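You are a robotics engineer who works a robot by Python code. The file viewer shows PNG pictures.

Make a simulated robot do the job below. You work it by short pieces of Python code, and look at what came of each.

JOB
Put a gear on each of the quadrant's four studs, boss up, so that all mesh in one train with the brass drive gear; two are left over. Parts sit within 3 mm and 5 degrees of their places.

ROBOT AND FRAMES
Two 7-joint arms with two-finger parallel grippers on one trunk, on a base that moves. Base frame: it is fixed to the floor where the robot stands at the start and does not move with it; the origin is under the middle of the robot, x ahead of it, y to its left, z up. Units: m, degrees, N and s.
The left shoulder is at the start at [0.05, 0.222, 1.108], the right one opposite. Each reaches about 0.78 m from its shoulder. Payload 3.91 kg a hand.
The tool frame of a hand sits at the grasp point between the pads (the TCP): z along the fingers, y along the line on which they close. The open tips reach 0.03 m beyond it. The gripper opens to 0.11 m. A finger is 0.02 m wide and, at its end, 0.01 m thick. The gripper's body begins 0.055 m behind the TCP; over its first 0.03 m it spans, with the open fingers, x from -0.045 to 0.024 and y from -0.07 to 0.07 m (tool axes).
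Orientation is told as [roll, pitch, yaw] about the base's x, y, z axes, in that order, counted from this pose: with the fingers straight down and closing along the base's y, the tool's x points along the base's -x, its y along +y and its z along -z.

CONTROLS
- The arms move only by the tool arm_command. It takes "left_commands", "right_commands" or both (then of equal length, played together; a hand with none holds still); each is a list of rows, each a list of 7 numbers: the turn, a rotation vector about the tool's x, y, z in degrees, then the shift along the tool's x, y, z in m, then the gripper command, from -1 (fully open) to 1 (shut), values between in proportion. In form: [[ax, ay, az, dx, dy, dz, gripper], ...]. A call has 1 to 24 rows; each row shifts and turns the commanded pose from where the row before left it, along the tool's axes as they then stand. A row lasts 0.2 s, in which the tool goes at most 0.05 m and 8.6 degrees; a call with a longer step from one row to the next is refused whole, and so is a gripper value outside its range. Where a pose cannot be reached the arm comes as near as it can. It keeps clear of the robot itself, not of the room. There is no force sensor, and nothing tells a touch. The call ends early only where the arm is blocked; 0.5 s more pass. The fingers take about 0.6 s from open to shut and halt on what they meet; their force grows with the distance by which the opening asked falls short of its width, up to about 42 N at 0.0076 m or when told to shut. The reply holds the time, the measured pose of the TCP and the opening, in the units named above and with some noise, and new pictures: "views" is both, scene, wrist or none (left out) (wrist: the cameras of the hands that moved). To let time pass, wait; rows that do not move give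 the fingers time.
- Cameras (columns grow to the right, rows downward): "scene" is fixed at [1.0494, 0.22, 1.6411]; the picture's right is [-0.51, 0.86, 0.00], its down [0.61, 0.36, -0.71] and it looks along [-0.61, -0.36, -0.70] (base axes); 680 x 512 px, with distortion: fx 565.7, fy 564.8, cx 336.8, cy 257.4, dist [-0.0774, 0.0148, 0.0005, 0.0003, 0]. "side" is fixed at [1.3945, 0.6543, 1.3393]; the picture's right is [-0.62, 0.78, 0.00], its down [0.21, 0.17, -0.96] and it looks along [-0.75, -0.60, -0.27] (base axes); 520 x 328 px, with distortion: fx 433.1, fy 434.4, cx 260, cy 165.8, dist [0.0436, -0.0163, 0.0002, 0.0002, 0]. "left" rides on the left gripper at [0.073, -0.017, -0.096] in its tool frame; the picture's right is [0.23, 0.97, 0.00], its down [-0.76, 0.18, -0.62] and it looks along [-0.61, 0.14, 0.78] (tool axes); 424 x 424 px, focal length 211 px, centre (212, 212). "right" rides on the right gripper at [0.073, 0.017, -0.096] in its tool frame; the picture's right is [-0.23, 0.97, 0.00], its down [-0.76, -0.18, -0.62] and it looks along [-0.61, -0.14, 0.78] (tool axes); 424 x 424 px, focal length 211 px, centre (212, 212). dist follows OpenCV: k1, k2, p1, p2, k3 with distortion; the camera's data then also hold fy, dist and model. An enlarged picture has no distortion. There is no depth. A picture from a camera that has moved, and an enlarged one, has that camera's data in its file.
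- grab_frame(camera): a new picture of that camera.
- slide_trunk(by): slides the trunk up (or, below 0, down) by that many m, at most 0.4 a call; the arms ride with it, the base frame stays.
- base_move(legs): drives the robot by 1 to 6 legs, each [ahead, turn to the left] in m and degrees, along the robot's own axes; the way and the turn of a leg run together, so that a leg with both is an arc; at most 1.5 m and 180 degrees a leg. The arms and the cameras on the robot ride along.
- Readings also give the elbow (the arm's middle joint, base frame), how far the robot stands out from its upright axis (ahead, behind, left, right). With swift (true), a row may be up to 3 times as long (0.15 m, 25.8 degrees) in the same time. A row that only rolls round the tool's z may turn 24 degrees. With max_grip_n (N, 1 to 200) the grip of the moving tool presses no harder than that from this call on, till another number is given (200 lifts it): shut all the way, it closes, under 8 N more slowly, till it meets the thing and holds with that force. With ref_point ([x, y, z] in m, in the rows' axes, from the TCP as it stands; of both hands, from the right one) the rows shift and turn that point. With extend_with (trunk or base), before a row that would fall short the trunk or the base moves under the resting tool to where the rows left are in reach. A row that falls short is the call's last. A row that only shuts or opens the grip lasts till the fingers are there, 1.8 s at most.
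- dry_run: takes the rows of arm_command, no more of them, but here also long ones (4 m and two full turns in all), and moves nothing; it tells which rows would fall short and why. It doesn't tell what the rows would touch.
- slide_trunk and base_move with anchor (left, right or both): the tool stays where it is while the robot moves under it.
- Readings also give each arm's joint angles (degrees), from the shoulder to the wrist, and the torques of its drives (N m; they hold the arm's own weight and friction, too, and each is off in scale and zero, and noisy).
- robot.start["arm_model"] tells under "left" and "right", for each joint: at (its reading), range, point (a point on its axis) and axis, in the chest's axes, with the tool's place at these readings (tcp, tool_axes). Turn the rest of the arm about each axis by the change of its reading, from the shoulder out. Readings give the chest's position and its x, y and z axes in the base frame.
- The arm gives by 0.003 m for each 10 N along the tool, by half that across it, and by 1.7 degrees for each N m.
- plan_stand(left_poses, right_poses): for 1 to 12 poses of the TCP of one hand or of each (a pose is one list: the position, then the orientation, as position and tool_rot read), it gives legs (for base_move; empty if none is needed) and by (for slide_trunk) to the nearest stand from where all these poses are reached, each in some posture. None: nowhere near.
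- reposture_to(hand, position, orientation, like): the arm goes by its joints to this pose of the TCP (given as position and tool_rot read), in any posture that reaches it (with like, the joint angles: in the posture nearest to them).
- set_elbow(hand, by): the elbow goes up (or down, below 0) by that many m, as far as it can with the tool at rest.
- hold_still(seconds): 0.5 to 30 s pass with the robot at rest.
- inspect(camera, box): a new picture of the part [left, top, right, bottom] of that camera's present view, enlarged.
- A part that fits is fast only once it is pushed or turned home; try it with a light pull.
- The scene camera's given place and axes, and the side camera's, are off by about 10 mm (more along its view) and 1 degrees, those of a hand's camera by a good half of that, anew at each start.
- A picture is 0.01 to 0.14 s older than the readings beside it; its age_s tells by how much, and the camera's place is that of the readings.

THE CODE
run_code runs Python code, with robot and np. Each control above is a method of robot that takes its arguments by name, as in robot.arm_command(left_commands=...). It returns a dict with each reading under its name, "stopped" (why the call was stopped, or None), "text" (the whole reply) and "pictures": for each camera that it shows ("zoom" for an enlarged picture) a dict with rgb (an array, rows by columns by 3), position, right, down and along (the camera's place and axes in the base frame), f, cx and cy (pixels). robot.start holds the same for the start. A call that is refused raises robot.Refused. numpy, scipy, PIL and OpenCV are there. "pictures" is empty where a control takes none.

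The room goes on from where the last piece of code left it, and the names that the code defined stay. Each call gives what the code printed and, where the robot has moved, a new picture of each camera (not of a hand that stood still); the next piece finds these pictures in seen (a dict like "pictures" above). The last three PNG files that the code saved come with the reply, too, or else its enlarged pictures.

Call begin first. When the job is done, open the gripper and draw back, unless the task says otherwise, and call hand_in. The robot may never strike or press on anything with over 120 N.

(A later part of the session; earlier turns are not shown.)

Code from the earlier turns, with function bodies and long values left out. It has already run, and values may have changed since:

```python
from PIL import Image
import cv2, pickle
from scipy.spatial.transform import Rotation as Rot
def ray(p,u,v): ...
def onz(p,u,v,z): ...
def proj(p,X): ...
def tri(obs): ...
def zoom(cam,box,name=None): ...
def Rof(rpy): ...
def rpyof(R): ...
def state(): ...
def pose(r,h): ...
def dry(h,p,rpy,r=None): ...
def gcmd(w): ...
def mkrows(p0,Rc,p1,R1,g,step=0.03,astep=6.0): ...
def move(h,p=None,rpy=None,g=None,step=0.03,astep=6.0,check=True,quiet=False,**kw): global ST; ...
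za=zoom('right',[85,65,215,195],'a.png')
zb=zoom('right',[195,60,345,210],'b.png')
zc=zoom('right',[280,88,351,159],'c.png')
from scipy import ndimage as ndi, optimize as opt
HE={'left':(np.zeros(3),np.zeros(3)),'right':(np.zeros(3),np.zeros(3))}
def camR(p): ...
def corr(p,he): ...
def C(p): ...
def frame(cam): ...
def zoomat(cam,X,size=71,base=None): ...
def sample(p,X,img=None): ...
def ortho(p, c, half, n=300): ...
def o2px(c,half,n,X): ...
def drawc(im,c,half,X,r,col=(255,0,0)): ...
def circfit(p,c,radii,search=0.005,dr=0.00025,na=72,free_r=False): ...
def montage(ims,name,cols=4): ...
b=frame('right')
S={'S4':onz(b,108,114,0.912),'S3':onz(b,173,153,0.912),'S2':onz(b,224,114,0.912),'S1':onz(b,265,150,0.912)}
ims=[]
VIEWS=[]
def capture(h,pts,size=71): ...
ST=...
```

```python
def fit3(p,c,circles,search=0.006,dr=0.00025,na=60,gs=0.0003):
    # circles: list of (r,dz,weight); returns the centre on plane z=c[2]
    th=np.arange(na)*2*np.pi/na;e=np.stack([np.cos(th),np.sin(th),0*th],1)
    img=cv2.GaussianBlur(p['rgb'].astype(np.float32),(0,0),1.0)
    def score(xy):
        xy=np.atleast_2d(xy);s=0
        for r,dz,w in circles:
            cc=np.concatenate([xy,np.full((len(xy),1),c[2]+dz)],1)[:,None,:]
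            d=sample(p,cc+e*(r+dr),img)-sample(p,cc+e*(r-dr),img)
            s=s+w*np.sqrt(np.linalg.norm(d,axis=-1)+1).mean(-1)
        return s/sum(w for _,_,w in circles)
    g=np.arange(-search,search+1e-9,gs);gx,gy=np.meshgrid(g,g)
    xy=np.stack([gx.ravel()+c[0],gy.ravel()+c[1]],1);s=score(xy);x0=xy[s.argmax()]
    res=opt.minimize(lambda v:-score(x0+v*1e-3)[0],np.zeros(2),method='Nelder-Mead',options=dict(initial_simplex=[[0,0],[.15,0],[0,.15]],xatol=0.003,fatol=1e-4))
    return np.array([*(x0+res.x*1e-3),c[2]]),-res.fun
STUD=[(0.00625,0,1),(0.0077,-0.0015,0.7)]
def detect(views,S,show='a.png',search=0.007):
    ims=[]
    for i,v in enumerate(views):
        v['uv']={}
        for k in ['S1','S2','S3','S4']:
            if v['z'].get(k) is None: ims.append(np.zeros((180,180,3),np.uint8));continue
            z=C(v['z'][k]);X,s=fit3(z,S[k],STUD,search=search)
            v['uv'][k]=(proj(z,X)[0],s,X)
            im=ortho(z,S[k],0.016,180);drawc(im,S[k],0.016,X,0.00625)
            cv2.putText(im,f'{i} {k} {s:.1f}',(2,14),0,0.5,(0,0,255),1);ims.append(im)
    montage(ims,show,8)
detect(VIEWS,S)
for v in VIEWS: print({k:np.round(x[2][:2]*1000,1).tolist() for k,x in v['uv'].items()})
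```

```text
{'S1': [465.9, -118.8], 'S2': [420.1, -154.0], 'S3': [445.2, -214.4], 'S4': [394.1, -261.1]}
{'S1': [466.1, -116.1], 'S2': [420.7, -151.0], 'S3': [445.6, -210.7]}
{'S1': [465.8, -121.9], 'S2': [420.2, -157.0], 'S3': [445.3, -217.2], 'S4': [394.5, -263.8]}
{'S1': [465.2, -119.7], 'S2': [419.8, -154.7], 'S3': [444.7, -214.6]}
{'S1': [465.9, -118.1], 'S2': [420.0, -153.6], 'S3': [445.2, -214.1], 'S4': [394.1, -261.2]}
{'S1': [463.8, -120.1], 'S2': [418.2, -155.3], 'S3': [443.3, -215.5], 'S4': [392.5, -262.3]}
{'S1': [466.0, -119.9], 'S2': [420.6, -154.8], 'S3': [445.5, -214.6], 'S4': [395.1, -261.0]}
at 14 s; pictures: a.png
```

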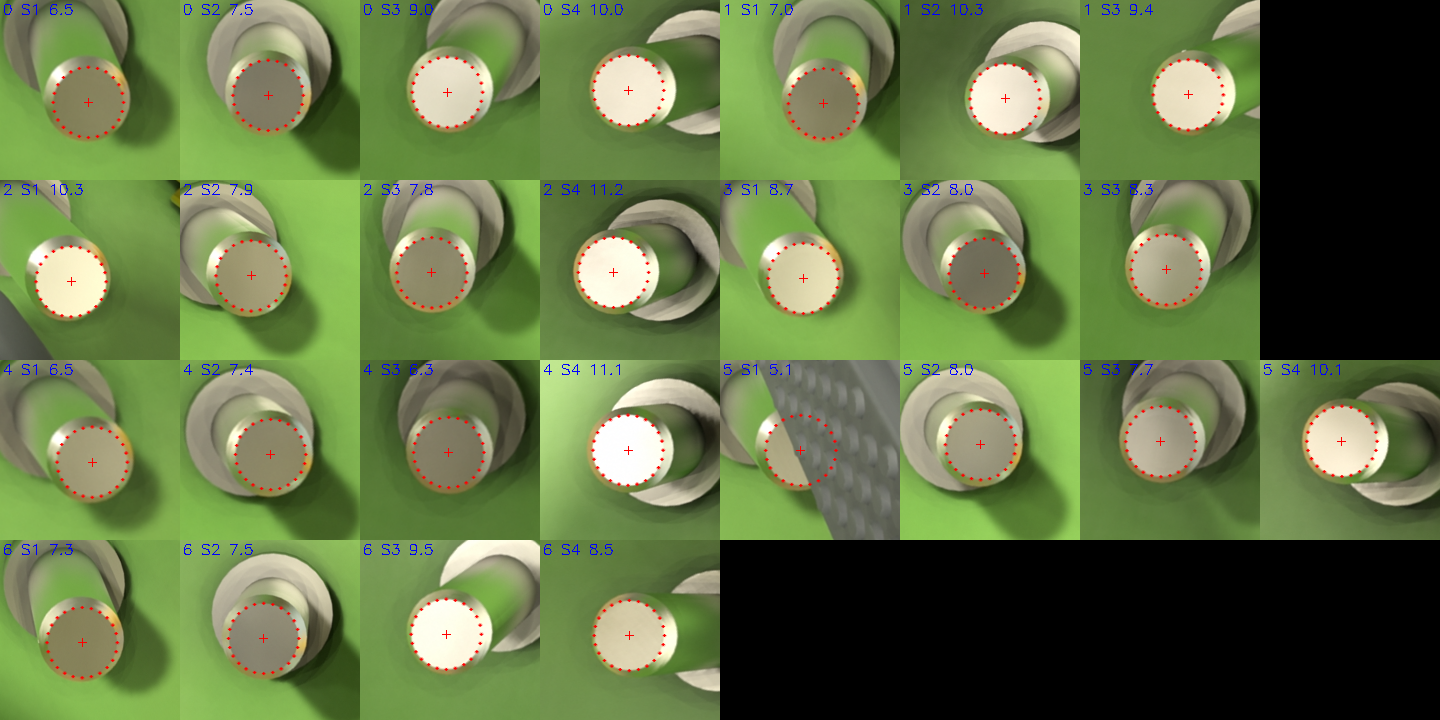

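```python
del VIEWS[5]['uv']['S1']
KS=['S1','S2','S3','S4']
def bundle(views,S,hands=('right',),pose_sig=(0.0003,0.001)):
    nv=len(views)
    def unpack(x):
        P={k:np.array([x[2*i],x[2*i+1],x[8]]) for i,k in enumerate(KS)}
        he={h:(x[9+6*j:12+6*j],x[12+6*j:15+6*j]) for j,h in enumerate(hands)}
        dv=x[9+6*len(hands):].reshape(nv,6)
        return P,he,dv
    def res(x,raw=False):
        P,he,dv=unpack(x);r=[];rr=[]
        for v,d in zip(views,dv):
            for k,(uv,s,_) in v['uv'].items():
                z=corr(corr(v['z'][k],he[v['h']]),(d[:3],d[3:]))
                X=onz(z,*uv,P[k][2]);r+=list((X-P[k])[:2]/0.0001)
        if raw: return np.array(r)*0.1
        for h in hands: r+=list(he[h][0]/np.radians(0.6))+list(he[h][1]/0.005)
        r+=list((dv[:,:3]/pose_sig[1]).ravel())+list((dv[:,3:]/pose_sig[0]).ravel())
        return np.array(r)
    x0=np.concatenate([np.concatenate([S[k][:2] for k in KS]),[S['S1'][2]]]+[np.concatenate(HE[h]) for h in hands]+[np.zeros(6*nv)])
    o=opt.least_squares(res,x0,x_scale=0.001)
    P,he,dv=unpack(o.x)
    cov=np.linalg.inv(o.jac.T@o.jac);sd=np.sqrt(np.diag(cov))
    print('rms mm',res(o.x,True).std(),'sd mm',np.round(sd[:9+6*len(hands)]*1000,2))
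    print('pose corr',np.round(dv*1000,2))
    return P,he
P,he=bundle(VIEWS,S)
print(P,np.degrees(he['right'][0]),he['right'][1]*1000)
for a,b_ in zip(KS,KS[1:]): print(a,b_,np.linalg.norm(P[a]-P[b_])*1000)
```

```text
rms mm 0.03072964274806226 sd mm [0.47 0.47 0.37 0.39 0.42 0.43 0.52 0.5  1.31 2.55 2.7  3.3  0.57 0.9
 1.01]
pose corr [[ 0.22  0.39 -0.47  0.03 -0.13  0.14]
 [-0.25 -0.68 -0.51 -0.4   0.08  0.13]
 [ 0.18  1.06  0.53  0.57 -0.19  0.3 ]
 [ 0.4   0.55  0.41  0.29 -0.18 -0.05]
 [-0.48 -1.08 -0.44 -0.35  0.36 -0.35]
 [-0.16 -0.3   0.51 -0.09  0.06  0.09]
 [ 0.1   0.03 -0.09 -0.06  0.02 -0.29]]
{'S1': array([ 0.46768376, -0.11748524,  0.91155462]), 'S2': array([ 0.42030424, -0.15433744,  0.91155462]), 'S3': array([ 0.44680357, -0.21710778,  0.91155462]), 'S4': array([ 0.39394073, -0.26626091,  0.91155462])} [ 0.07943375 -0.10281716 -0.37573859] [ 0.22312765  4.3121834  -7.78512044]
S1 S2 60.02420119473277
S2 S3 68.13464725541843
S3 S4 72.1838604498136
at 14 s; pictures: none, as the robot has not moved
```

```python
HE['right']=he['right'];S.update(P)
move('right',[0.40,-0.2,1.06],[0,0,-13])
move('right',[0.30,-0.2,1.06],[0,10,-13]);ST=state()
f1=frame('right')
move('right',[0.24,-0.22,1.06],[0,10,-13]);ST=state()
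f2=frame('right')
montage([cv2.resize(f['rgb'],None,fx=2,fy=2,interpolation=cv2.INTER_CUBIC) for f in (f1,f2)],'a.png',2)
```

```text
right [0.3984, -0.1989, 1.0593] [0.3, 0.0, -13.1] 0.1098 err mm [-1.6  1.1 -0.7] [117.4, 49.2, -96.6, 107.9, -68.7, 97.8, -107.8]
right [0.3032, -0.2001, 1.0593] [0.1, 9.8, -13.1] 0.1098 err mm [ 3.2 -0.1 -0.7] [120.1, 57.1, -94.4, 122.5, -55.1, 100.3, -98.7]
right [0.2386, -0.2204, 1.0606] [-0.2, 10.0, -13.1] 0.1098 err mm [-1.4 -0.4  0.6] [123.5, 66.9, -91.5, 135.4, -49.4, 101.8, -93.6]
at 19 s; pictures: scene, right, side, a.png
```

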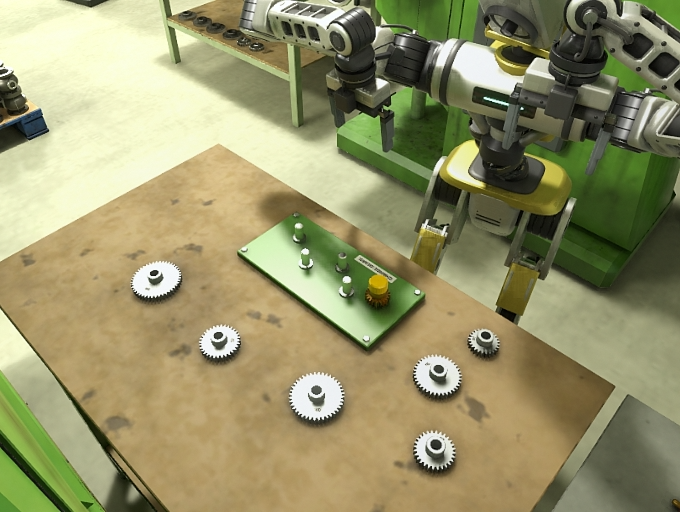

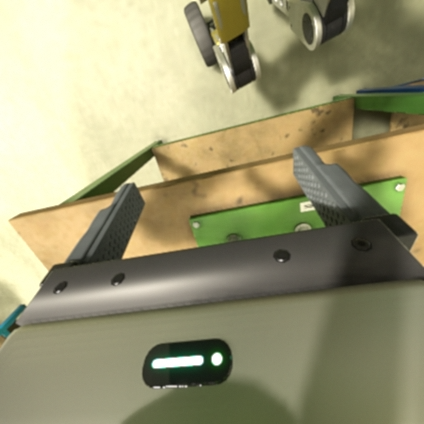

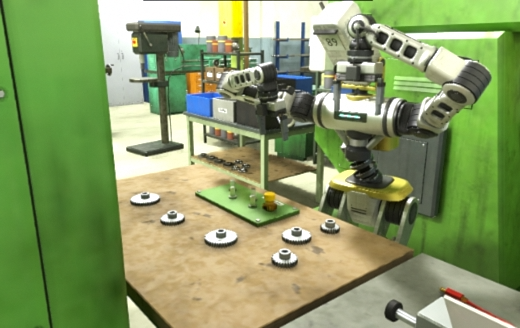

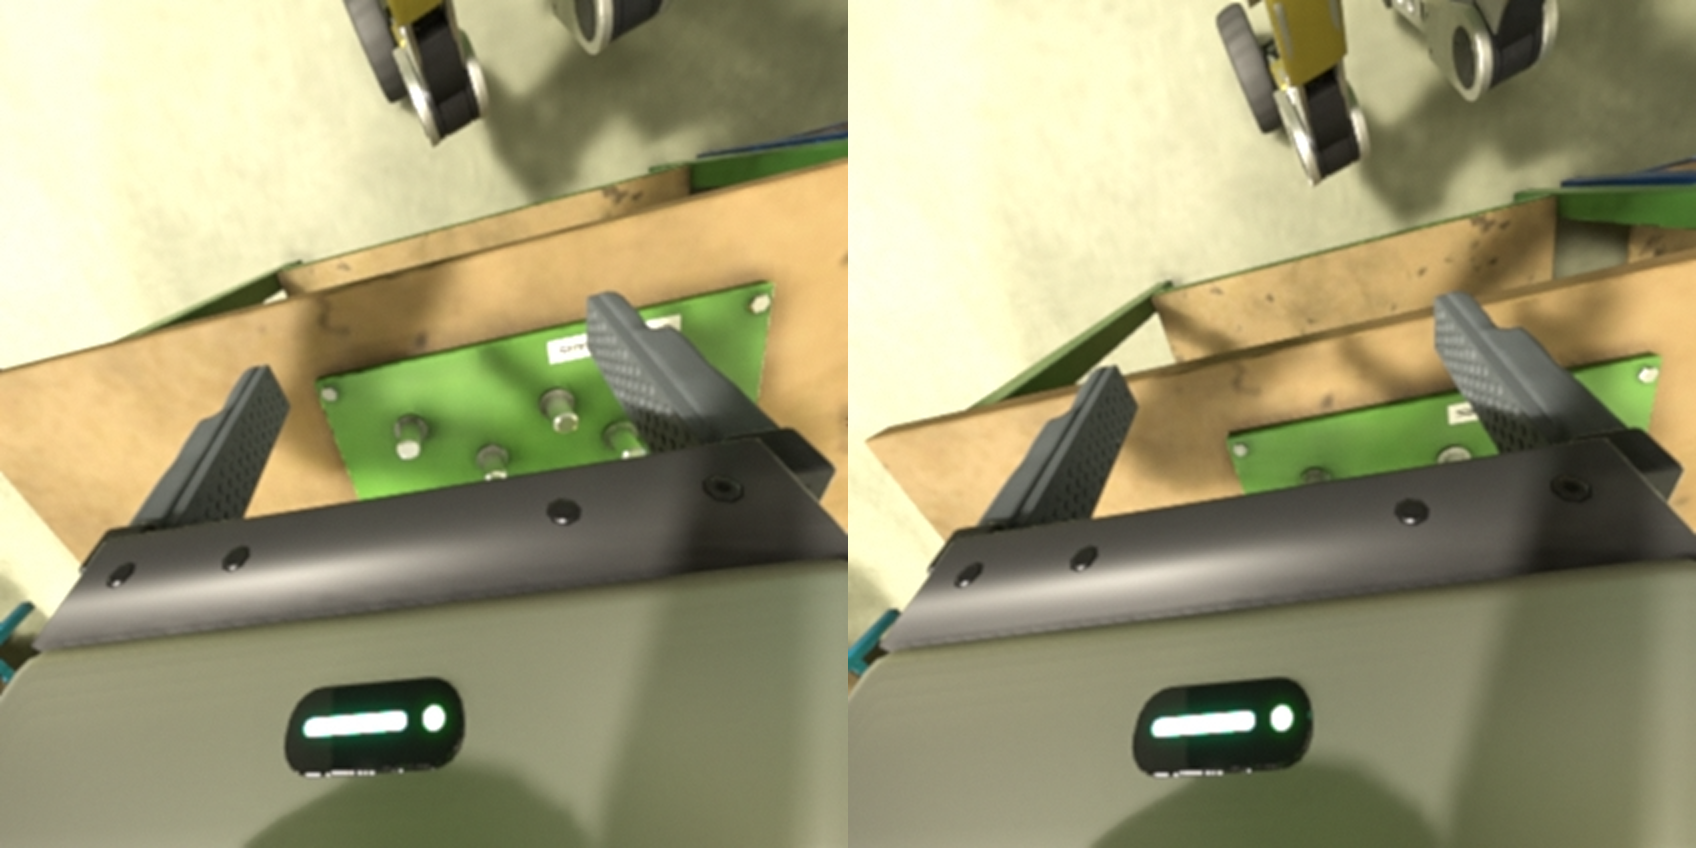

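```python
for n,a,b_ in [('knee R',(436,145),(1314-848,184)),('knee L',(595,54),(1473-848,100)),('shelfR',(282,270),(1155-848,294)),('shelfL',(689,168),(1555-848,197)),('bolt',(328,394),(1241-848,450)),('bolt2',(761,303),(1648-848,374))]:
    print(n,tri([(C(f1),a[0]/2,a[1]/2),(C(f2),b_[0]/2,b_[1]/2)]))
print(onz(C(f2),(1365-848)/2,150/2,0.35),onz(C(f2),(1345-848)/2,170/2,0.35))
print(ST['text'])
```

```text
knee R (array([ 0.18997075, -0.15887032,  0.37914762]), [array([-0.3,  0.3]), array([ 0.3, -0.3])])
knee L (array([0.19262217, 0.08140994, 0.41613186]), [array([ 0.2, -0.2]), array([-0.2,  0.1])])
shelfR (array([ 0.23705814, -0.58520484,  0.14393105]), [array([-0.3,  0.2]), array([ 0.3, -0.2])])
shelfL (array([0.43361692, 0.29807931, 0.13592622]), [array([-0.3,  0.2]), array([ 0.3, -0.2])])
bolt (array([ 0.33940023, -0.30949539,  0.88139476]), [array([ 0., -0.]), array([-0.,  0.])])
bolt2 (array([ 0.40787977, -0.00518426,  0.87265568]), [array([-0.6,  0.3]), array([ 0.6, -0.2])])
[ 0.18199463 -0.06518907  0.35      ] [ 0.19408147 -0.10449743  0.35      ]
time: 18.9
left_position: [0.3179, 0.1251, 1.1885]
left_tool_rot: [0.1, 0.0, -0.1]
left_grip_width: 0.1099
left_joint angles: [120.9, 34.8, -72.3, 104.2, 126.7, -114.9, 82.0]
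left_joint torques: [10.76, -1.8, 4.53, -2.45, 0.1, -0.07, 0.01]
left_elbow: [0.2674, 0.376, 1.2495]
right_position: [0.2385, -0.2206, 1.0602]
right_tool_rot: [-0.3, 10.1, -13.1]
right_grip_width: 0.1098
right_joint angles: [123.4, 66.9, -91.6, 135.4, -49.4, 101.8, -93.7]
right_joint torques: [4.84, -3.77, 4.29, -2.35, 0.16, 0.08, 0.0]
right_elbow: [0.1625, -0.4851, 1.1854]
trunk travel left (down, up): [-0.35, 0.132]
robot x, y, heading: [-0.0006, 0.0041, 0.1]
stands out: [0.363, 0.293, 0.442, 0.546]
chest position: [0.001, -0.0004, 1.1119]
chest axes: [[1.0, 0.0, 0.0], [0.0, 1.0, 0.0], [0.0, 0.0, 1.0]]
at 19 s; pictures: none, as the robot has not moved
```

```python
move('right',[0.33,-0.2,1.08],[0,0,-13])
ST=robot.base_move(legs=[[0.07,0]])
print(ST['text'])
ST=state()
for h,p,rpy in [('left',[0.664,0.147,0.90],[0,0,0]),('left',[0.664,0.147,0.98],[0,0,0]),('left',[0.394,-0.266,0.93],[0,0,-45]),('right',[0.612,-0.445,0.90],[0,0,-40]),('right',[0.612,-0.445,0.98],[0,0,-40]),('right',[0.544,0.098,0.90],[0,0,0]),('right',[0.44,0.138,0.90],[0,0,0]),('right',[0.664,0.147,0.90],[0,0,0])]:
    print(h,p,dry(h,p,rpy)['text'])
```

```text
right [0.3286, -0.2004, 1.081] [0.1, 0.2, -13.0] 0.1098 err mm [-1.4 -0.4  1. ] [122.6, 55.0, -92.9, 120.8, -61.2, 100.6, -98.9]
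time: 23.7
left_position: [0.3674, 0.1244, 1.1882]
left_tool_rot: [0.1, 0.0, -0.2]
left_grip_width: 0.1099
left_joint angles: [121.2, 34.6, -72.2, 103.7, 126.9, -115.2, 81.9]
left_joint torques: [10.67, -1.44, 4.55, -2.47, 0.08, -0.06, 0.01]
left_elbow: [0.3145, 0.3764, 1.2424]
right_position: [0.3782, -0.2005, 1.0791]
right_tool_rot: [0.1, 0.2, -13.1]
right_grip_width: 0.1098
right_joint angles: [122.7, 55.1, -92.9, 121.0, -61.2, 100.6, -98.8]
right_joint torques: [7.34, -2.22, 5.28, -1.71, 0.01, 0.1, -0.02]
right_elbow: [0.256, -0.4549, 1.2083]
trunk travel left (down, up): [-0.35, 0.133]
robot x, y, heading: [0.0496, -0.001, -0.2]
stands out: [0.376, 0.293, 0.442, 0.514]
chest position: [0.0503, 0.0004, 1.1082]
chest axes: [[1.0, -0.0014, 0.0], [0.0014, 1.0, 0.0], [0.0, 0.0, 1.0]]
stopped in leg 1: the robot was blocked (the scanner: something stands in the base's way); the commanded pose is now the measured one
left [0.664, 0.147, 0.9] every row is in reach
left [0.664, 0.147, 0.98] every row is in reach
left [0.394, -0.266, 0.93] left hand would fall short: row 1 (row 1: the arm would meet the other arm; short by 0.193 m and 19.0 degrees; no clear posture reaches the last pose from here; it does with the tool turned by [-21.0, -21.0, 0.0] degrees about the base axes; with extend_with the robot looks for a place from which the rows are in reach)
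right [0.612, -0.445, 0.9] every row is in reach
right [0.612, -0.445, 0.98] every row is in reach
right [0.544, 0.098, 0.9] every row is in reach
right [0.44, 0.138, 0.9] every row is in reach
right [0.664, 0.147, 0.9] right hand would fall short: row 1 (row 1: joint 2 at its end (1 is at the shoulder); short by 0.101 m and 3.0 degrees; no clear posture reaches the last pose from here; it does with the base 0.2 m ahead and 0.0 to the left; with extend_with the robot looks for a place from which the rows are in reach)
at 24 s; pictures: scene, right, left, side
```

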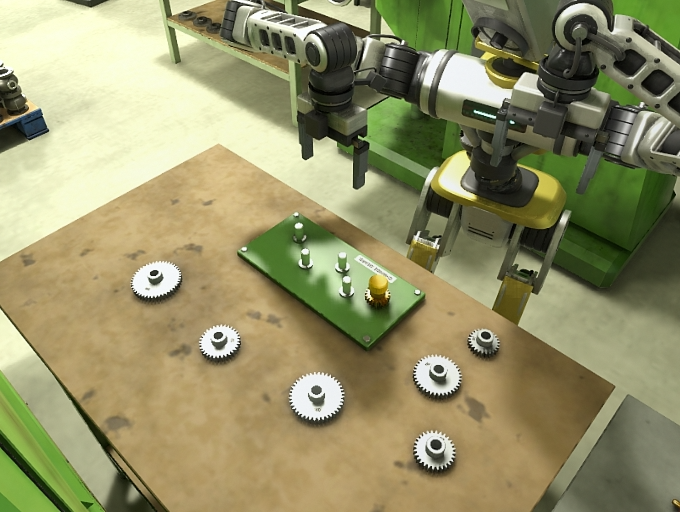

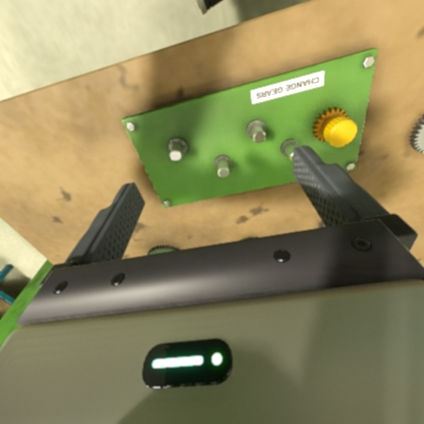

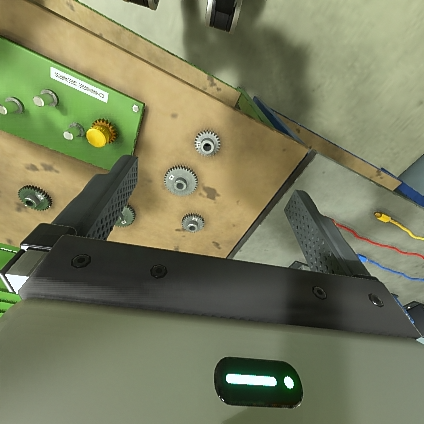

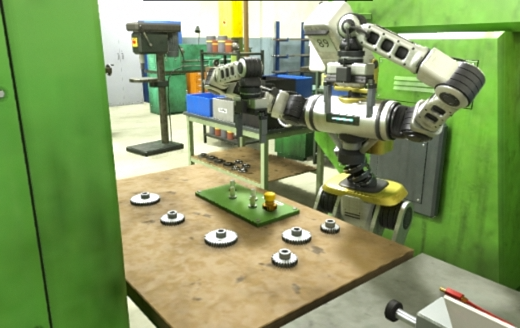

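```python
move('left',[0.42,0.33,1.15],[0,0,0])
V1=list(VIEWS);VIEWS=[]
for p,rpy in [([0.47,-0.17,1.02],[0,0,-13]),([0.44,-0.21,0.99],[0,0,-60]),([0.43,-0.23,1.02],[0,0,-100]),([0.40,-0.21,1.0],[0,0,-140]),([0.39,-0.18,1.0],[0,0,-190]),([0.43,-0.20,1.1],[0,0,-120]),([0.43,-0.20,1.02],[-20,0,-60]),([0.43,-0.20,1.02],[0,22,-60]),([0.46,-0.18,1.02],[0,-15,-13]),([0.46,-0.18,1.0],[15,15,-13]),([0.47,-0.15,0.99],[0,0,25])]:
    try:
        move('right',p,rpy,astep=8);ST=state();v=capture('right',S);print(list(v['z']))
    except RuntimeError as e: print(p,rpy,e)
detect(VIEWS,S,search=0.005)
```

```text
left [0.4194, 0.3302, 1.1484] [0.0, 0.1, -0.2] 0.1099 err mm [-0.6  0.2 -1.6] [132.7, 64.0, -98.8, 99.6, 114.8, -115.7, 39.9]
right [0.4684, -0.1698, 1.0213] [0.0, 0.3, -13.1] 0.1098 err mm [-1.6  0.2  1.3] [112.5, 43.1, -98.7, 104.9, -72.2, 92.6, -106.1]
['S4', 'S3', 'S2', 'S1', 'D']
right [0.4409, -0.2106, 0.9893] [0.0, -0.3, -60.0] 0.1098 err mm [ 0.9 -0.6 -0.7] [113.6, 53.1, -104.3, 115.0, -75.6, 88.7, -60.2]
['S4', 'S3', 'S2', 'S1']
right [0.4303, -0.2308, 1.0218] [0.4, 0.0, -100.2] 0.1098 err mm [ 0.3 -0.8  1.8] [119.7, 56.8, -104.8, 115.7, -71.6, 92.3, -22.8]
['S4', 'S3', 'S2']
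right [0.3987, -0.2088, 0.9982] [0.1, 0.0, -140.1] 0.1098 err mm [-1.3  1.2 -1.8] [120.9, 56.5, -108.4, 124.0, -72.0, 87.4, 24.4]
['S4', 'S3', 'S2']
right [0.3915, -0.1792, 1.0019] [-0.3, 0.0, 170.1] 0.1098 err mm [1.5 0.8 1.9] [124.5, 50.9, -111.1, 124.9, -68.8, 83.3, 78.8]
['S4', 'S3', 'S2', 'S1', 'D']
right [0.4311, -0.2015, 1.0996] [-0.3, 0.1, -119.9] 0.1098 err mm [ 1.1 -1.5 -0.4] [125.4, 49.0, -98.3, 107.4, -62.0, 100.8, -0.8]
['S4', 'S3', 'S2', 'S1']
right [0.4289, -0.2015, 1.0205] [-20.2, 0.1, -60.0] 0.1098 err mm [-1.1 -1.5  0.5] [114.7, 40.9, -105.1, 101.8, -61.7, 105.6, -60.7]
['S4', 'S3', 'S2', 'S1']
right [0.4299, -0.1985, 1.02] [0.2, 21.6, -59.9] 0.1098 err mm [-0.1  1.5  0. ] [108.9, 58.2, -96.7, 107.8, -57.3, 88.4, -69.7]
['S4', 'S3', 'S2', 'S1', 'D']
right [0.4599, -0.1807, 1.0198] [-0.1, -14.8, -12.7] 0.1098 err mm [-0.1 -0.7 -0.2] [114.8, 48.3, -98.9, 118.9, -85.7, 88.7, -97.8]
['S4', 'S3', 'S2', 'S1', 'D']
right [0.4601, -0.1779, 1.0001] [15.4, 15.1, -12.9] 0.1098 err mm [0.1 2.1 0.1] [103.1, 51.8, -94.8, 101.6, -60.9, 86.6, -115.4]
['S4', 'S3', 'S2', 'S1', 'D']
right [0.4704, -0.151, 0.9896] [-0.2, 0.1, 25.3] 0.1098 err mm [ 0.4 -1.  -0.4] [107.1, 40.7, -97.1, 106.0, -76.5, 90.7, -140.9]
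['S3', 'S2', 'S1', 'D']
at 50 s; pictures: scene, right, left, side, a.png
```

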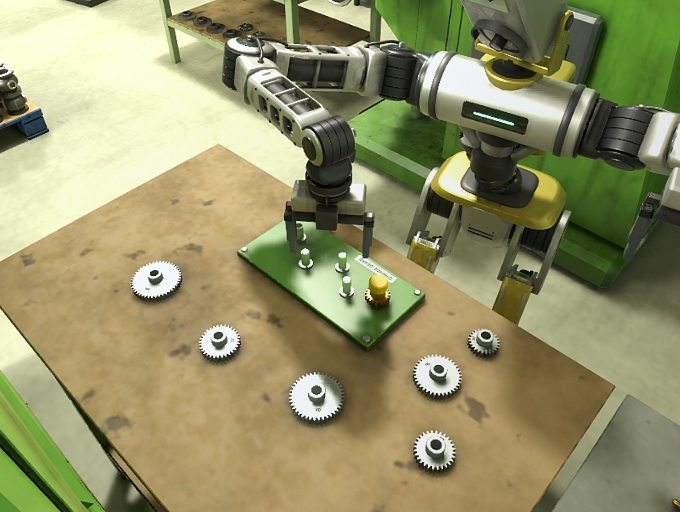

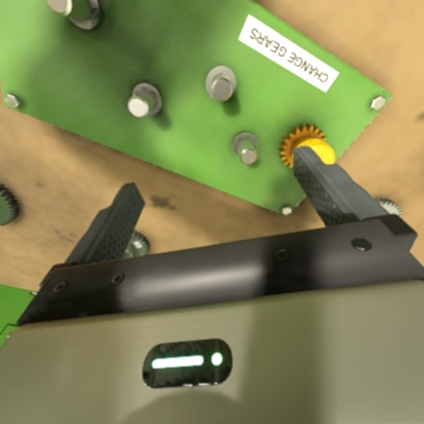

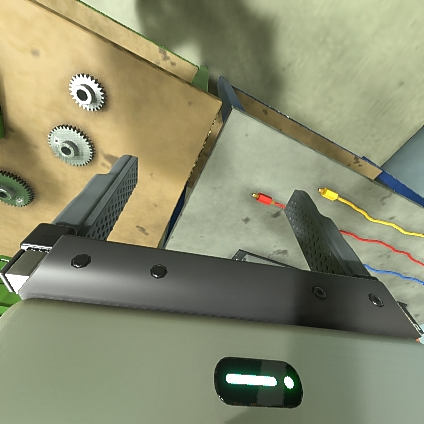

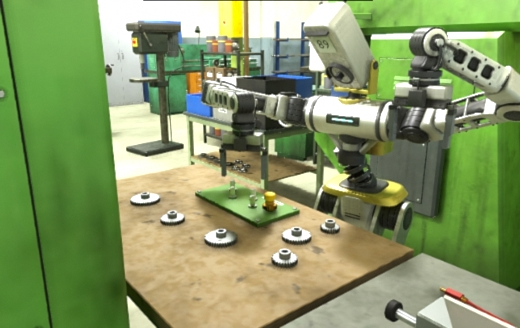

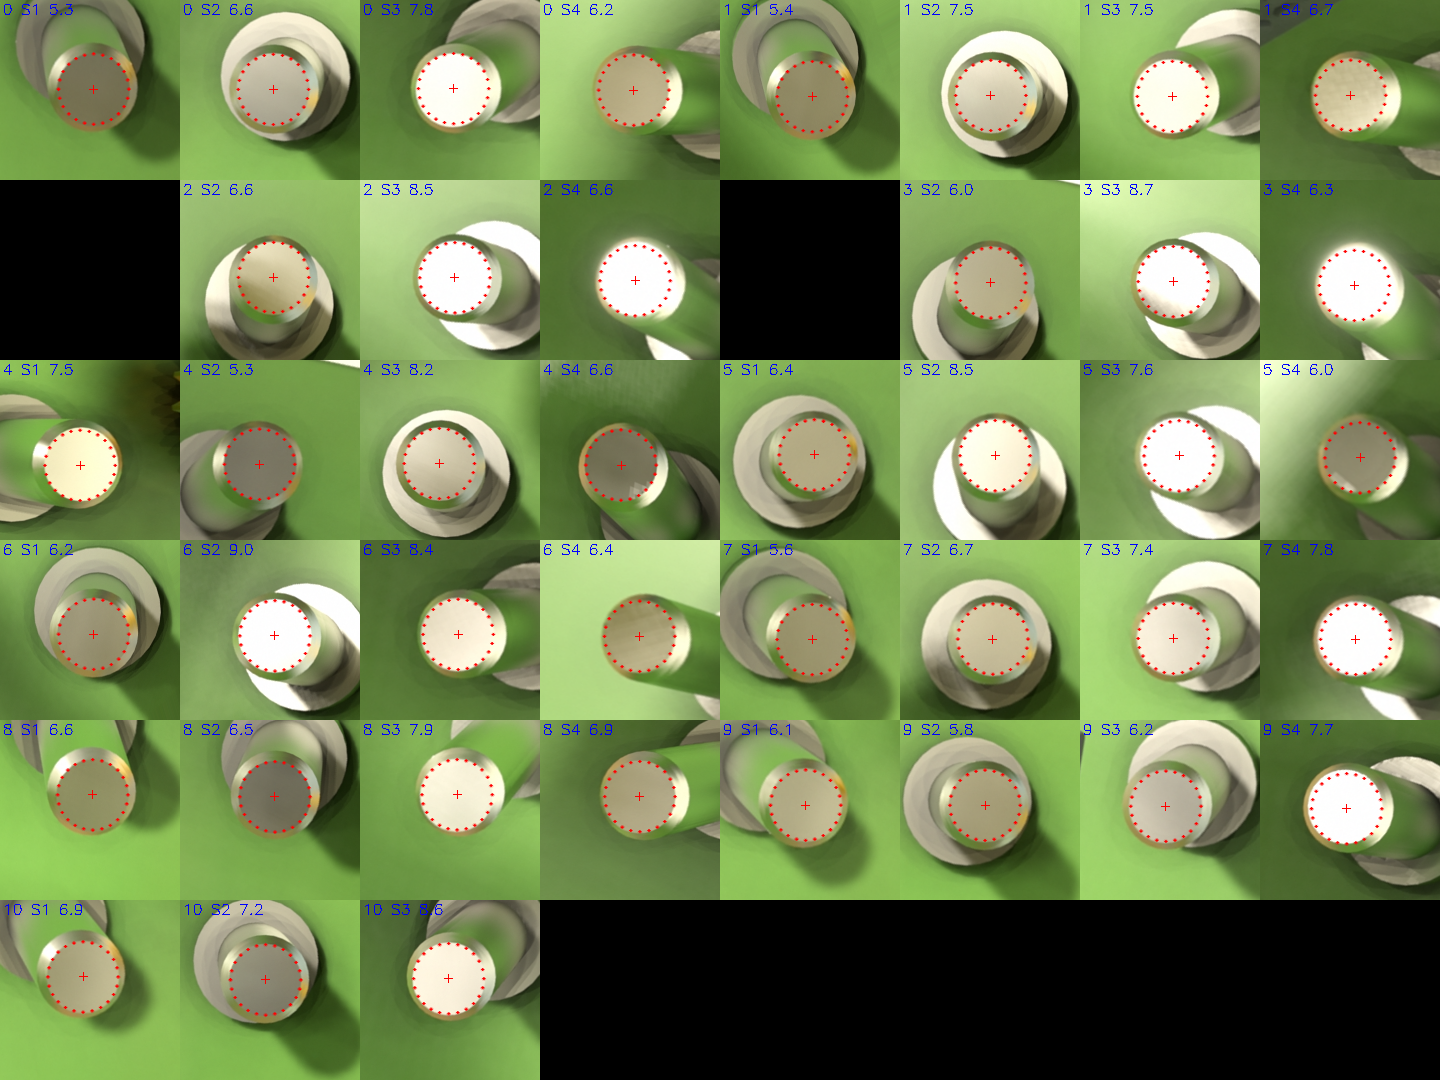

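```python
STUD=[(0.0065,0,1),(0.008,-0.0015,0.7)]
detect(V1,S,'/tmp/x.png',search=0.003);del V1[5]['uv']['S1']
detect(VIEWS,S,'/tmp/x.png',search=0.003)
V2=list(VIEWS)
for vs in (V2,V1+V2):
    P,he=bundle(vs,S)
    print({k:np.round(x*1000,2).tolist() for k,x in P.items()},np.degrees(he['right'][0]),he['right'][1]*1000)
    print([np.linalg.norm(P[a]-P[b_])*1000 for a,b_ in zip(KS,KS[1:])])
```

```text
rms mm 0.04258373624632261 sd mm [0.27 0.29 0.15 0.16 0.2  0.22 0.34 0.36 0.73 1.52 2.08 2.69 0.3  0.48
 0.56]
pose corr [[ 1.17 -1.16  0.09 -0.52 -0.59  0.2 ]
 [ 1.64 -0.06 -0.63 -0.26 -0.85  0.22]
 [ 0.3  -0.28  0.18 -0.04 -0.11 -0.12]
 [-0.31  0.81  0.24  0.35  0.23 -0.21]
 [-0.62 -0.29  0.62  0.05  0.03  0.57]
 [ 0.51  1.16  0.7   0.42 -0.1  -0.16]
 [ 0.63  0.29  0.48  0.24 -0.08 -0.44]
 [-0.54 -1.02 -1.57 -0.49  0.08  0.19]
 [-1.15  0.5  -0.91  0.04  0.49  0.24]
 [-0.51  0.4   0.7   0.3   0.15  0.14]
 [-1.11 -0.32  0.06 -0.07  0.76 -0.64]]
{'S1': [467.9, -118.71, 909.62], 'S2': [420.95, -155.29, 909.62], 'S3': [447.21, -217.4, 909.62], 'S4': [394.9, -266.05, 909.62]} [ 0.00697363  0.14250772 -0.27919643] [-1.11933862  3.6305711  -4.04838225]
[np.float64(59.5182008354332), np.float64(67.43407543574963), np.float64(71.43257448065397)]
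rms mm 0.03993533723151596 sd mm [0.22 0.22 0.12 0.13 0.15 0.16 0.25 0.24 0.61 1.18 1.62 2.07 0.25 0.4
 0.47]
pose corr [[ 1.07  0.18 -0.58 -0.07 -0.49  0.24]
 [ 0.54 -1.18 -0.54 -0.57 -0.21 -0.08]
 [ 0.95  1.12  0.52  0.73 -0.62  0.47]
 [ 1.71 -0.24  0.19 -0.07 -0.72 -0.23]
 [ 0.94 -2.09 -0.61 -0.66 -0.23 -0.21]
 [-0.7   0.08  0.32  0.05  0.25  0.25]
 [ 0.84  0.65  0.28  0.31 -0.29 -0.29]
 [ 0.5  -0.73  0.29 -0.34 -0.32  0.25]
 [ 1.36  0.11 -0.61 -0.22 -0.71  0.26]
 [-0.11 -0.18  0.13 -0.01  0.07 -0.17]
 [-0.71  0.61  0.14  0.22  0.41 -0.25]
 [-1.19 -0.55  0.44 -0.16  0.28  0.62]
 [ 0.05  1.29  0.64  0.41  0.13 -0.48]
 [ 0.13  0.22  0.38  0.14  0.12 -0.53]
 [-0.58 -1.   -1.41 -0.48  0.13  0.02]
 [-1.95  0.93 -0.76  0.2   0.81  0.38]
 [-0.87  0.88  0.98  0.49  0.28  0.18]
 [-2.   -0.08  0.15  0.03  1.13 -0.45]]
{'S1': [468.2, -118.18, 909.67], 'S2': [421.03, -154.94, 909.67], 'S3': [447.44, -217.36, 909.67], 'S4': [394.89, -266.26, 909.67]} [ 0.02487402  0.08143478 -0.32789321] [-0.73814786  3.75990163 -5.03392725]
[np.float64(59.80349692502988), np.float64(67.77726697916366), np.float64(71.78194548477106)]
at 50 s; pictures: x.png
```

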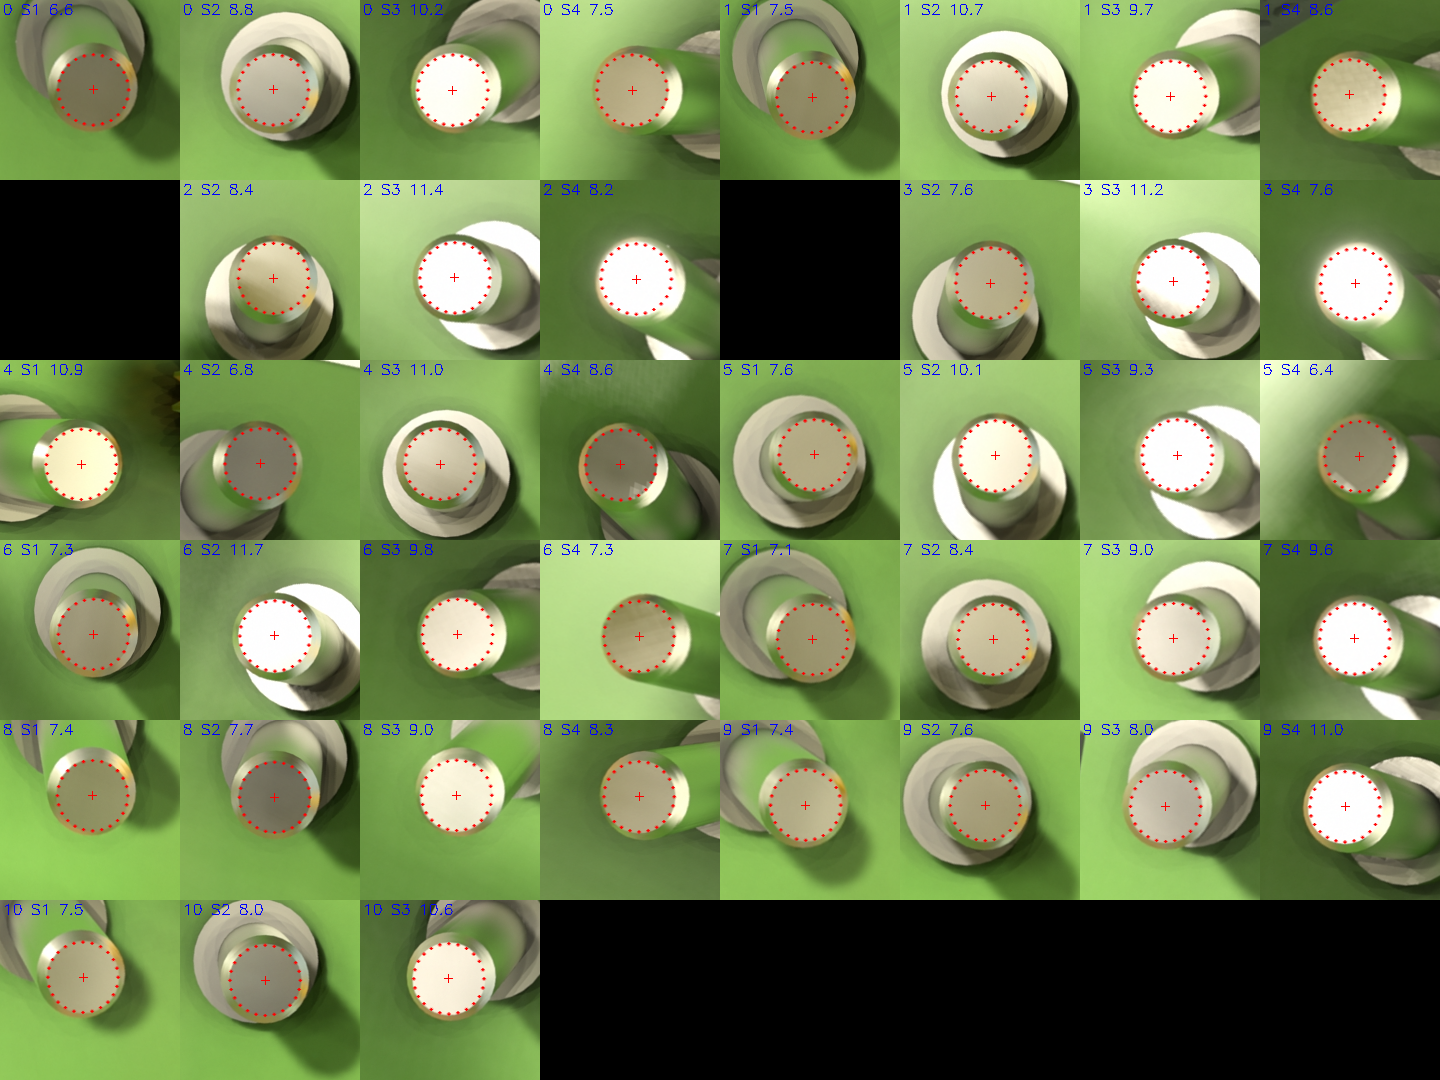

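```python
import inspect as _i
def bundle(views,S,hands=('right',),pose_sig=(0.0005,0.0015),verbose=False):
    nv=len(views)
    def unpack(x):
        P={k:np.array([x[2*i],x[2*i+1],x[8]]) for i,k in enumerate(KS)}
        he={h:(x[9+6*j:12+6*j],x[12+6*j:15+6*j]) for j,h in enumerate(hands)}
        dv=x[9+6*len(hands):].reshape(nv,6)
        return P,he,dv
    def res(x,raw=False):
        P,he,dv=unpack(x);r=[]
        for v,d in zip(views,dv):
            for k,(uv,s,_) in v['uv'].items():
                z=corr(corr(v['z'][k],he[v['h']]),(d[:3],d[3:]))
                X=onz(z,*uv,P[k][2]);r+=list((X-P[k])[:2]/0.00006)
        if raw: return np.array(r)*0.06
        for a,b_,dd in zip(KS,KS[1:],(0.060,0.068,0.072)): r.append((np.linalg.norm(P[a]-P[b_])-dd)/0.00015)
        for h in hands: r+=list(he[h][0]/np.radians(0.6))+list(he[h][1]/0.005)
        r+=list((dv[:,:3]/pose_sig[1]).ravel())+list((dv[:,3:]/pose_sig[0]).ravel())
        return np.array(r)
    x0=np.concatenate([np.concatenate([S[k][:2] for k in KS]),[S['S1'][2]]]+[np.concatenate(HE[h]) for h in hands]+[np.zeros(6*nv)])
    o=opt.least_squares(res,x0,x_scale=0.001)
    P,he,dv=unpack(o.x)
    sd=np.sqrt(np.diag(np.linalg.inv(o.jac.T@o.jac)))
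    print('rms mm',res(o.x,True).std(),'sd mm',np.round(sd[:9+6*len(hands)]*1000,2))
    for v,d in zip(views,dv): v['d']=(d[:3],d[3:])
    return P,he
P,he=bundle(V1+V2,S)
print({k:np.round(x*1000,2).tolist() for k,x in P.items()},np.degrees(he['right'][0]),he['right'][1]*1000)
print([np.linalg.norm(P[a]-P[b_])*1000 for a,b_ in zip(KS,KS[1:])])
HE['right']=he['right'];S.update(P)
def CV(v,k): return corr(C(v['z'][k] if k!='full' else v['full']),v['d'])
th=np.arange(72)*2*np.pi/72;E=np.stack([np.cos(th),np.sin(th),0*th],1)
def cscore(p,c,r,dr=0.0002):
    d=sample(p,c+E*(r+dr))-sample(p,c+E*(r-dr));return np.sqrt(np.linalg.norm(d,axis=-1)+1).mean()
zs=np.arange(0.868,0.892,0.0005);rs=np.arange(0.011,0.0151,0.0005)
M=np.zeros((len(zs),len(rs)))
for v in V2:
    for k in v['uv']:
        p=CV(v,k);p['rgb']=p['rgb'].astype(np.float32)
        for i,z in enumerate(zs):
            c=np.array([*S[k][:2],z])
            X=c+E[None]*rs[:,None,None]
            d=sample(p,X+E*0.0002)-sample(p,X-E*0.0002)
            M[i]+=np.sqrt(np.linalg.norm(d,axis=-1)+1).mean(-1)
i,j=np.unravel_index(M.argmax(),M.shape);print('collar',zs[i],rs[j]);print(np.c_[zs*1000,M[:,j]].round(1).tolist())
ims=[]
for v in V1+V2:
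    if v['z'].get('D') is not None:
        ims.append(ortho(CV(v,'D'),[0.453,-0.064,0.890],0.035,300))
montage(ims,'a.png',5)
```

```text
rms mm 0.011681095057698885 sd mm [0.26 0.24 0.19 0.17 0.21 0.2  0.32 0.22 0.8  1.   1.96 2.53 0.26 0.53
 0.64]
{'S1': [468.39, -118.06, 909.13], 'S2': [421.04, -154.87, 909.13], 'S3': [447.45, -217.5, 909.13], 'S4': [394.69, -266.46, 909.13]} [ 0.05696928  0.03813662 -0.27070239] [-0.65393222  3.82257308 -5.11404714]
[np.float64(59.96902931881606), np.float64(67.9714817601163), np.float64(71.97091619092409)]
collar 0.8789999999999988 0.013000000000000001
[[868.0, 147.4], [868.5, 148.5], [869.0, 150.5], [869.5, 151.9], [870.0, 154.5], [870.5, 156.2], [871.0, 158.6], [871.5, 161.4], [872.0, 167.2], [872.5, 175.0], [873.0, 184.6], [873.5, 191.5], [874.0, 192.7], [874.5, 193.7], [875.0, 201.2], [875.5, 212.1], [876.0, 226.3], [876.5, 243.0], [877.0, 263.8], [877.5, 289.7], [878.0, 323.6], [878.5, 362.5], [879.0, 386.6], [879.5, 379.7], [880.0, 344.0], [880.5, 301.9], [881.0, 268.0], [881.5, 240.3], [882.0, 219.5], [882.5, 203.9], [883.0, 192.8], [883.5, 184.5], [884.0, 177.9], [884.5, 172.0], [885.0, 167.2], [885.5, 163.3], [886.0, 159.5], [886.5, 156.0], [887.0, 152.9], [887.5, 149.9], [888.0, 147.9], [888.5, 146.5], [889.0, 144.8], [889.5, 143.3], [890.0, 142.5], [890.5, 141.4], [891.0, 139.8], [891.5, 138.1], [892.0, 136.6]]
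at 50 s; pictures: a.png
```

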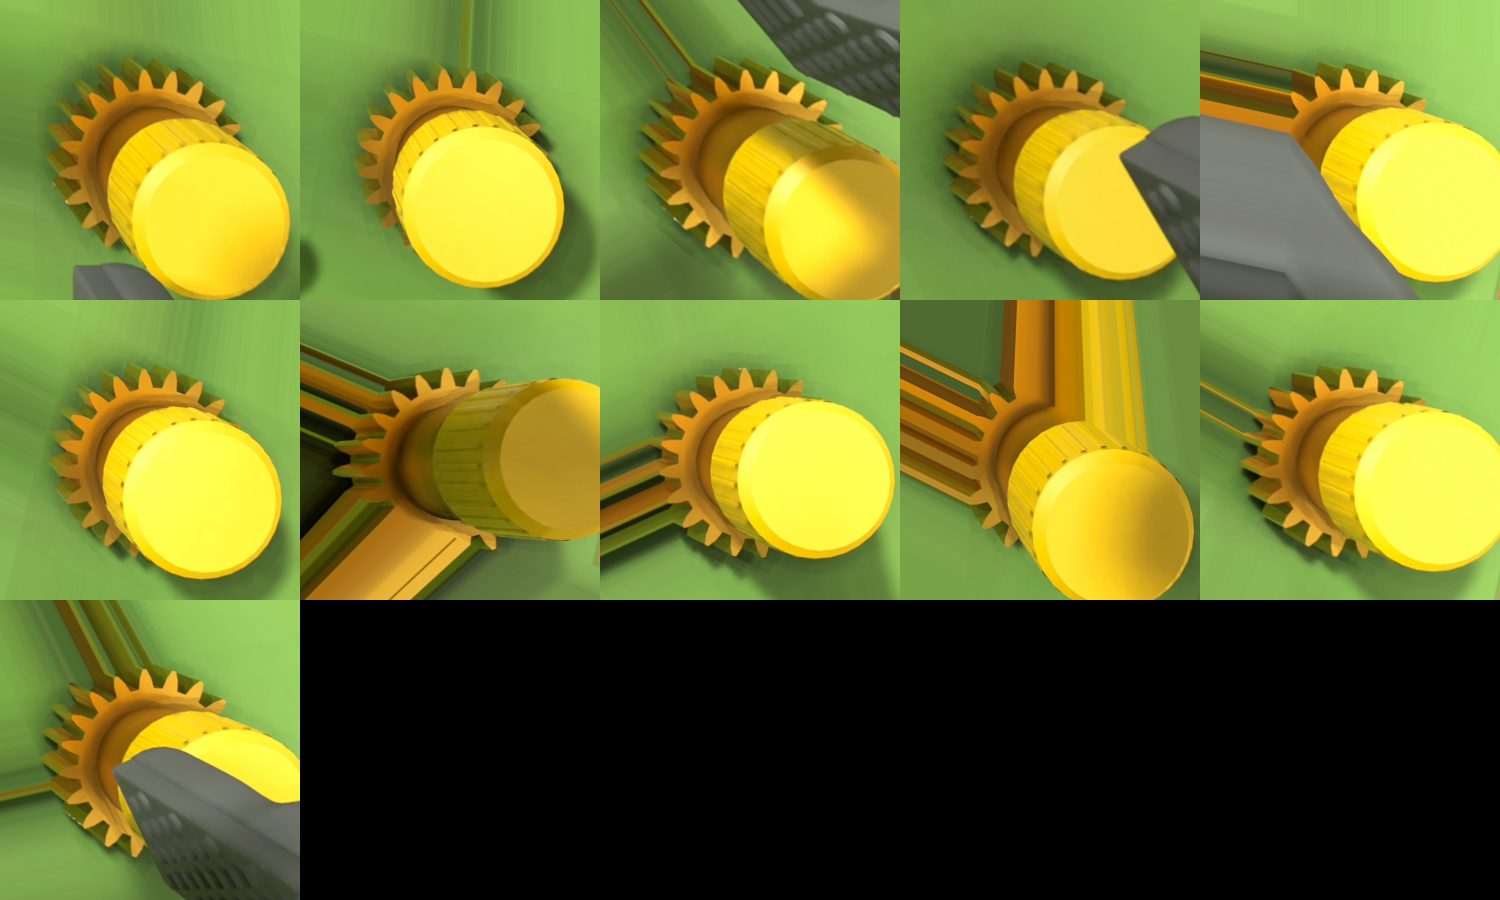

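```python
def outline(N,back=0.0003,m=0.002):
    rp=N*m/2;a=np.radians(20);rb=rp*np.cos(a);inv=lambda x:np.tan(x)-x
    def half(r): return (np.pi*m/2-back)/(2*rp)+inv(a)-inv(np.arccos(np.minimum(1,rb/r)))
    r=np.linspace(rp-0.0014,rp+0.0017,5);P=[];Nn=[]
    for s in (1,-1):
        f=lambda r:np.stack([r*np.cos(s*half(r)),r*np.sin(s*half(r))],1)
        p=f(r);t=f(r+1e-5)-f(r-1e-5);t/=np.linalg.norm(t,axis=1)[:,None]
        P.append(p);Nn.append(s*np.stack([-t[:,1],t[:,0]],1))
    P.append([[rp+m,0]]);Nn.append([[1,0]])
    P=np.vstack(P);Nn=np.vstack(Nn)
    Pz=P[:,0]+1j*P[:,1];Nz=Nn[:,0]+1j*Nn[:,1];k=np.exp(2j*np.pi*np.arange(N)/N)[:,None]
    return (Pz*k).ravel(),(Nz*k).ravel()
def prep(p):
    q=dict(p);q['img']=cv2.GaussianBlur(p['rgb'].astype(np.float32),(0,0),0.7);return q
def fsample(p,X):
    uv=(proj(p,X.reshape(-1,3))-0.5)
    H,W=p['img'].shape[:2]
    ok=(uv[:,0]>=0)&(uv[:,0]<=W-1)&(uv[:,1]>=0)&(uv[:,1]<=H-1)
    u=np.clip(uv[:,0],0,W-1.001);v=np.clip(uv[:,1],0,H-1.001);i=v.astype(int);j=u.astype(int);a=(v-i)[:,None];b=(u-j)[:,None];I=p['img']
    val=I[i,j]*(1-a)*(1-b)+I[i+1,j]*a*(1-b)+I[i,j+1]*(1-a)*b+I[i+1,j+1]*a*b
    return val.reshape(X.shape[:-1]+(3,)),ok.reshape(X.shape[:-1])
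def c3(zc,z): return np.stack([zc.real,zc.imag,np.broadcast_to(z,zc.shape)],-1)
def gscore(ps,OL,x,y,z,ph,d=0.0002):
    x,y,z,ph=[np.atleast_1d(a)[:,None] for a in (x,y,z,ph)]
    e=np.exp(1j*np.radians(ph));Pz=OL[0]*e+x+1j*y;Nz=OL[1]*e;s=0
    for p in ps:
        a,ok1=fsample(p,c3(Pz+Nz*d,z));b,ok2=fsample(p,c3(Pz-Nz*d,z))
        s=s+(np.sqrt(np.linalg.norm(a-b,axis=-1)+1)*(ok1&ok2)).mean(-1)
    return s/len(ps)
def gearfit(ps,N,c,search=0.002,freez=False,back=0.0003,gs=0.0005):
    ps=[prep(p) for p in ps];OL=outline(N,back)
    g=np.arange(-search,search+1e-9,gs);best=(-1,)
    gx,gy=[a.ravel() for a in np.meshgrid(g,g)]
    for ph in np.arange(12)*360/N/12:
        s=gscore(ps,OL,gx+c[0],gy+c[1],c[2],ph,d=0.00035)
        if s.max()>best[0]: best=(s.max(),gx[s.argmax()]+c[0],gy[s.argmax()]+c[1],ph)
    def un(v): return best[1]+v[0]*1e-3,best[2]+v[1]*1e-3,c[2]+(v[3]*1e-3 if freez else 0),best[3]+np.degrees(v[2]/N)
    n=4 if freez else 3
    o=opt.minimize(lambda v:-gscore(ps,OL,*un(v))[0],np.zeros(n),method='Nelder-Mead',options=dict(initial_simplex=np.vstack([np.zeros(n),0.25*np.eye(n)]),xatol=0.005,fatol=1e-4))
    x,y,z,ph=un(o.x)
    return np.array([x,y,z]),ph%(360/N),-o.fun
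def gdraw(p,N,c,ph,half=None,n=500,back=0.0003):
    half=half or N*0.001+0.006
    im=ortho(p,c,half,n);Pz=outline(N,back)[0]*np.exp(1j*np.radians(ph))+c[0]+1j*c[1]
    for q in Pz:
        u,v=o2px(c,half,n,(q.real,q.imag));cv2.circle(im,(int(u*16),int(v*16)),10,(255,0,0),-1,cv2.LINE_AA,4)
    drawc(im,c,half,c,0.008,(0,0,255))
    return im
ps=[CV(v,'D') for v in V1+V2 if v['z'].get('D') is not None]
for N in (18,20,22):
    print(N,gearfit(ps[:4]+ps[5:6],N,[0.453,-0.064,0.891],search=0.003,freez=True))
for bk in (0,0.0002,0.0004,0.0006,0.0008):
    r_=gearfit(ps,20,[0.454,-0.064,0.891],search=0.001,freez=True,back=bk);print(bk,r_)
Dc,Dph,_=gearfit(ps,20,[0.454,-0.064,0.891],search=0.001,freez=True)
print('D-S1',np.linalg.norm((Dc-S['S1'])[:2]))
montage([gdraw(p,20,Dc,Dph) for p in (ps[0],ps[2],ps[7])],'a.png',3)
```

```text
18 (array([ 0.45400036, -0.06451774,  0.89106361]), np.float64(3.469363240816736), np.float64(4.833475448536728))
20 (array([ 0.45595532, -0.06350785,  0.89109783]), np.float64(5.867905876879919), np.float64(6.2329593315382805))
22 (array([ 0.45727168, -0.06149321,  0.89078368]), np.float64(10.552878916160031), np.float64(4.228786494707629))
0 (array([ 0.45605991, -0.06330824,  0.89078151]), np.float64(5.849348368371832), np.float64(4.995953370225063))
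0.0002 (array([ 0.45597086, -0.06346718,  0.89105858]), np.float64(5.851853722585532), np.float64(5.5272477771210005))
0.0004 (array([ 0.45591446, -0.06355119,  0.89121373]), np.float64(5.856571248977855), np.float64(5.823859996389097))
0.0006 (array([ 0.45588856, -0.06353752,  0.89119416]), np.float64(5.866966636149068), np.float64(5.78727127676131))
0.0008 (array([ 0.45577725, -0.06375083,  0.89159486]), np.float64(5.879767337000223), np.float64(5.4562698208174885))
D-S1 0.05595761826723584
at 50 s; pictures: a.png
```

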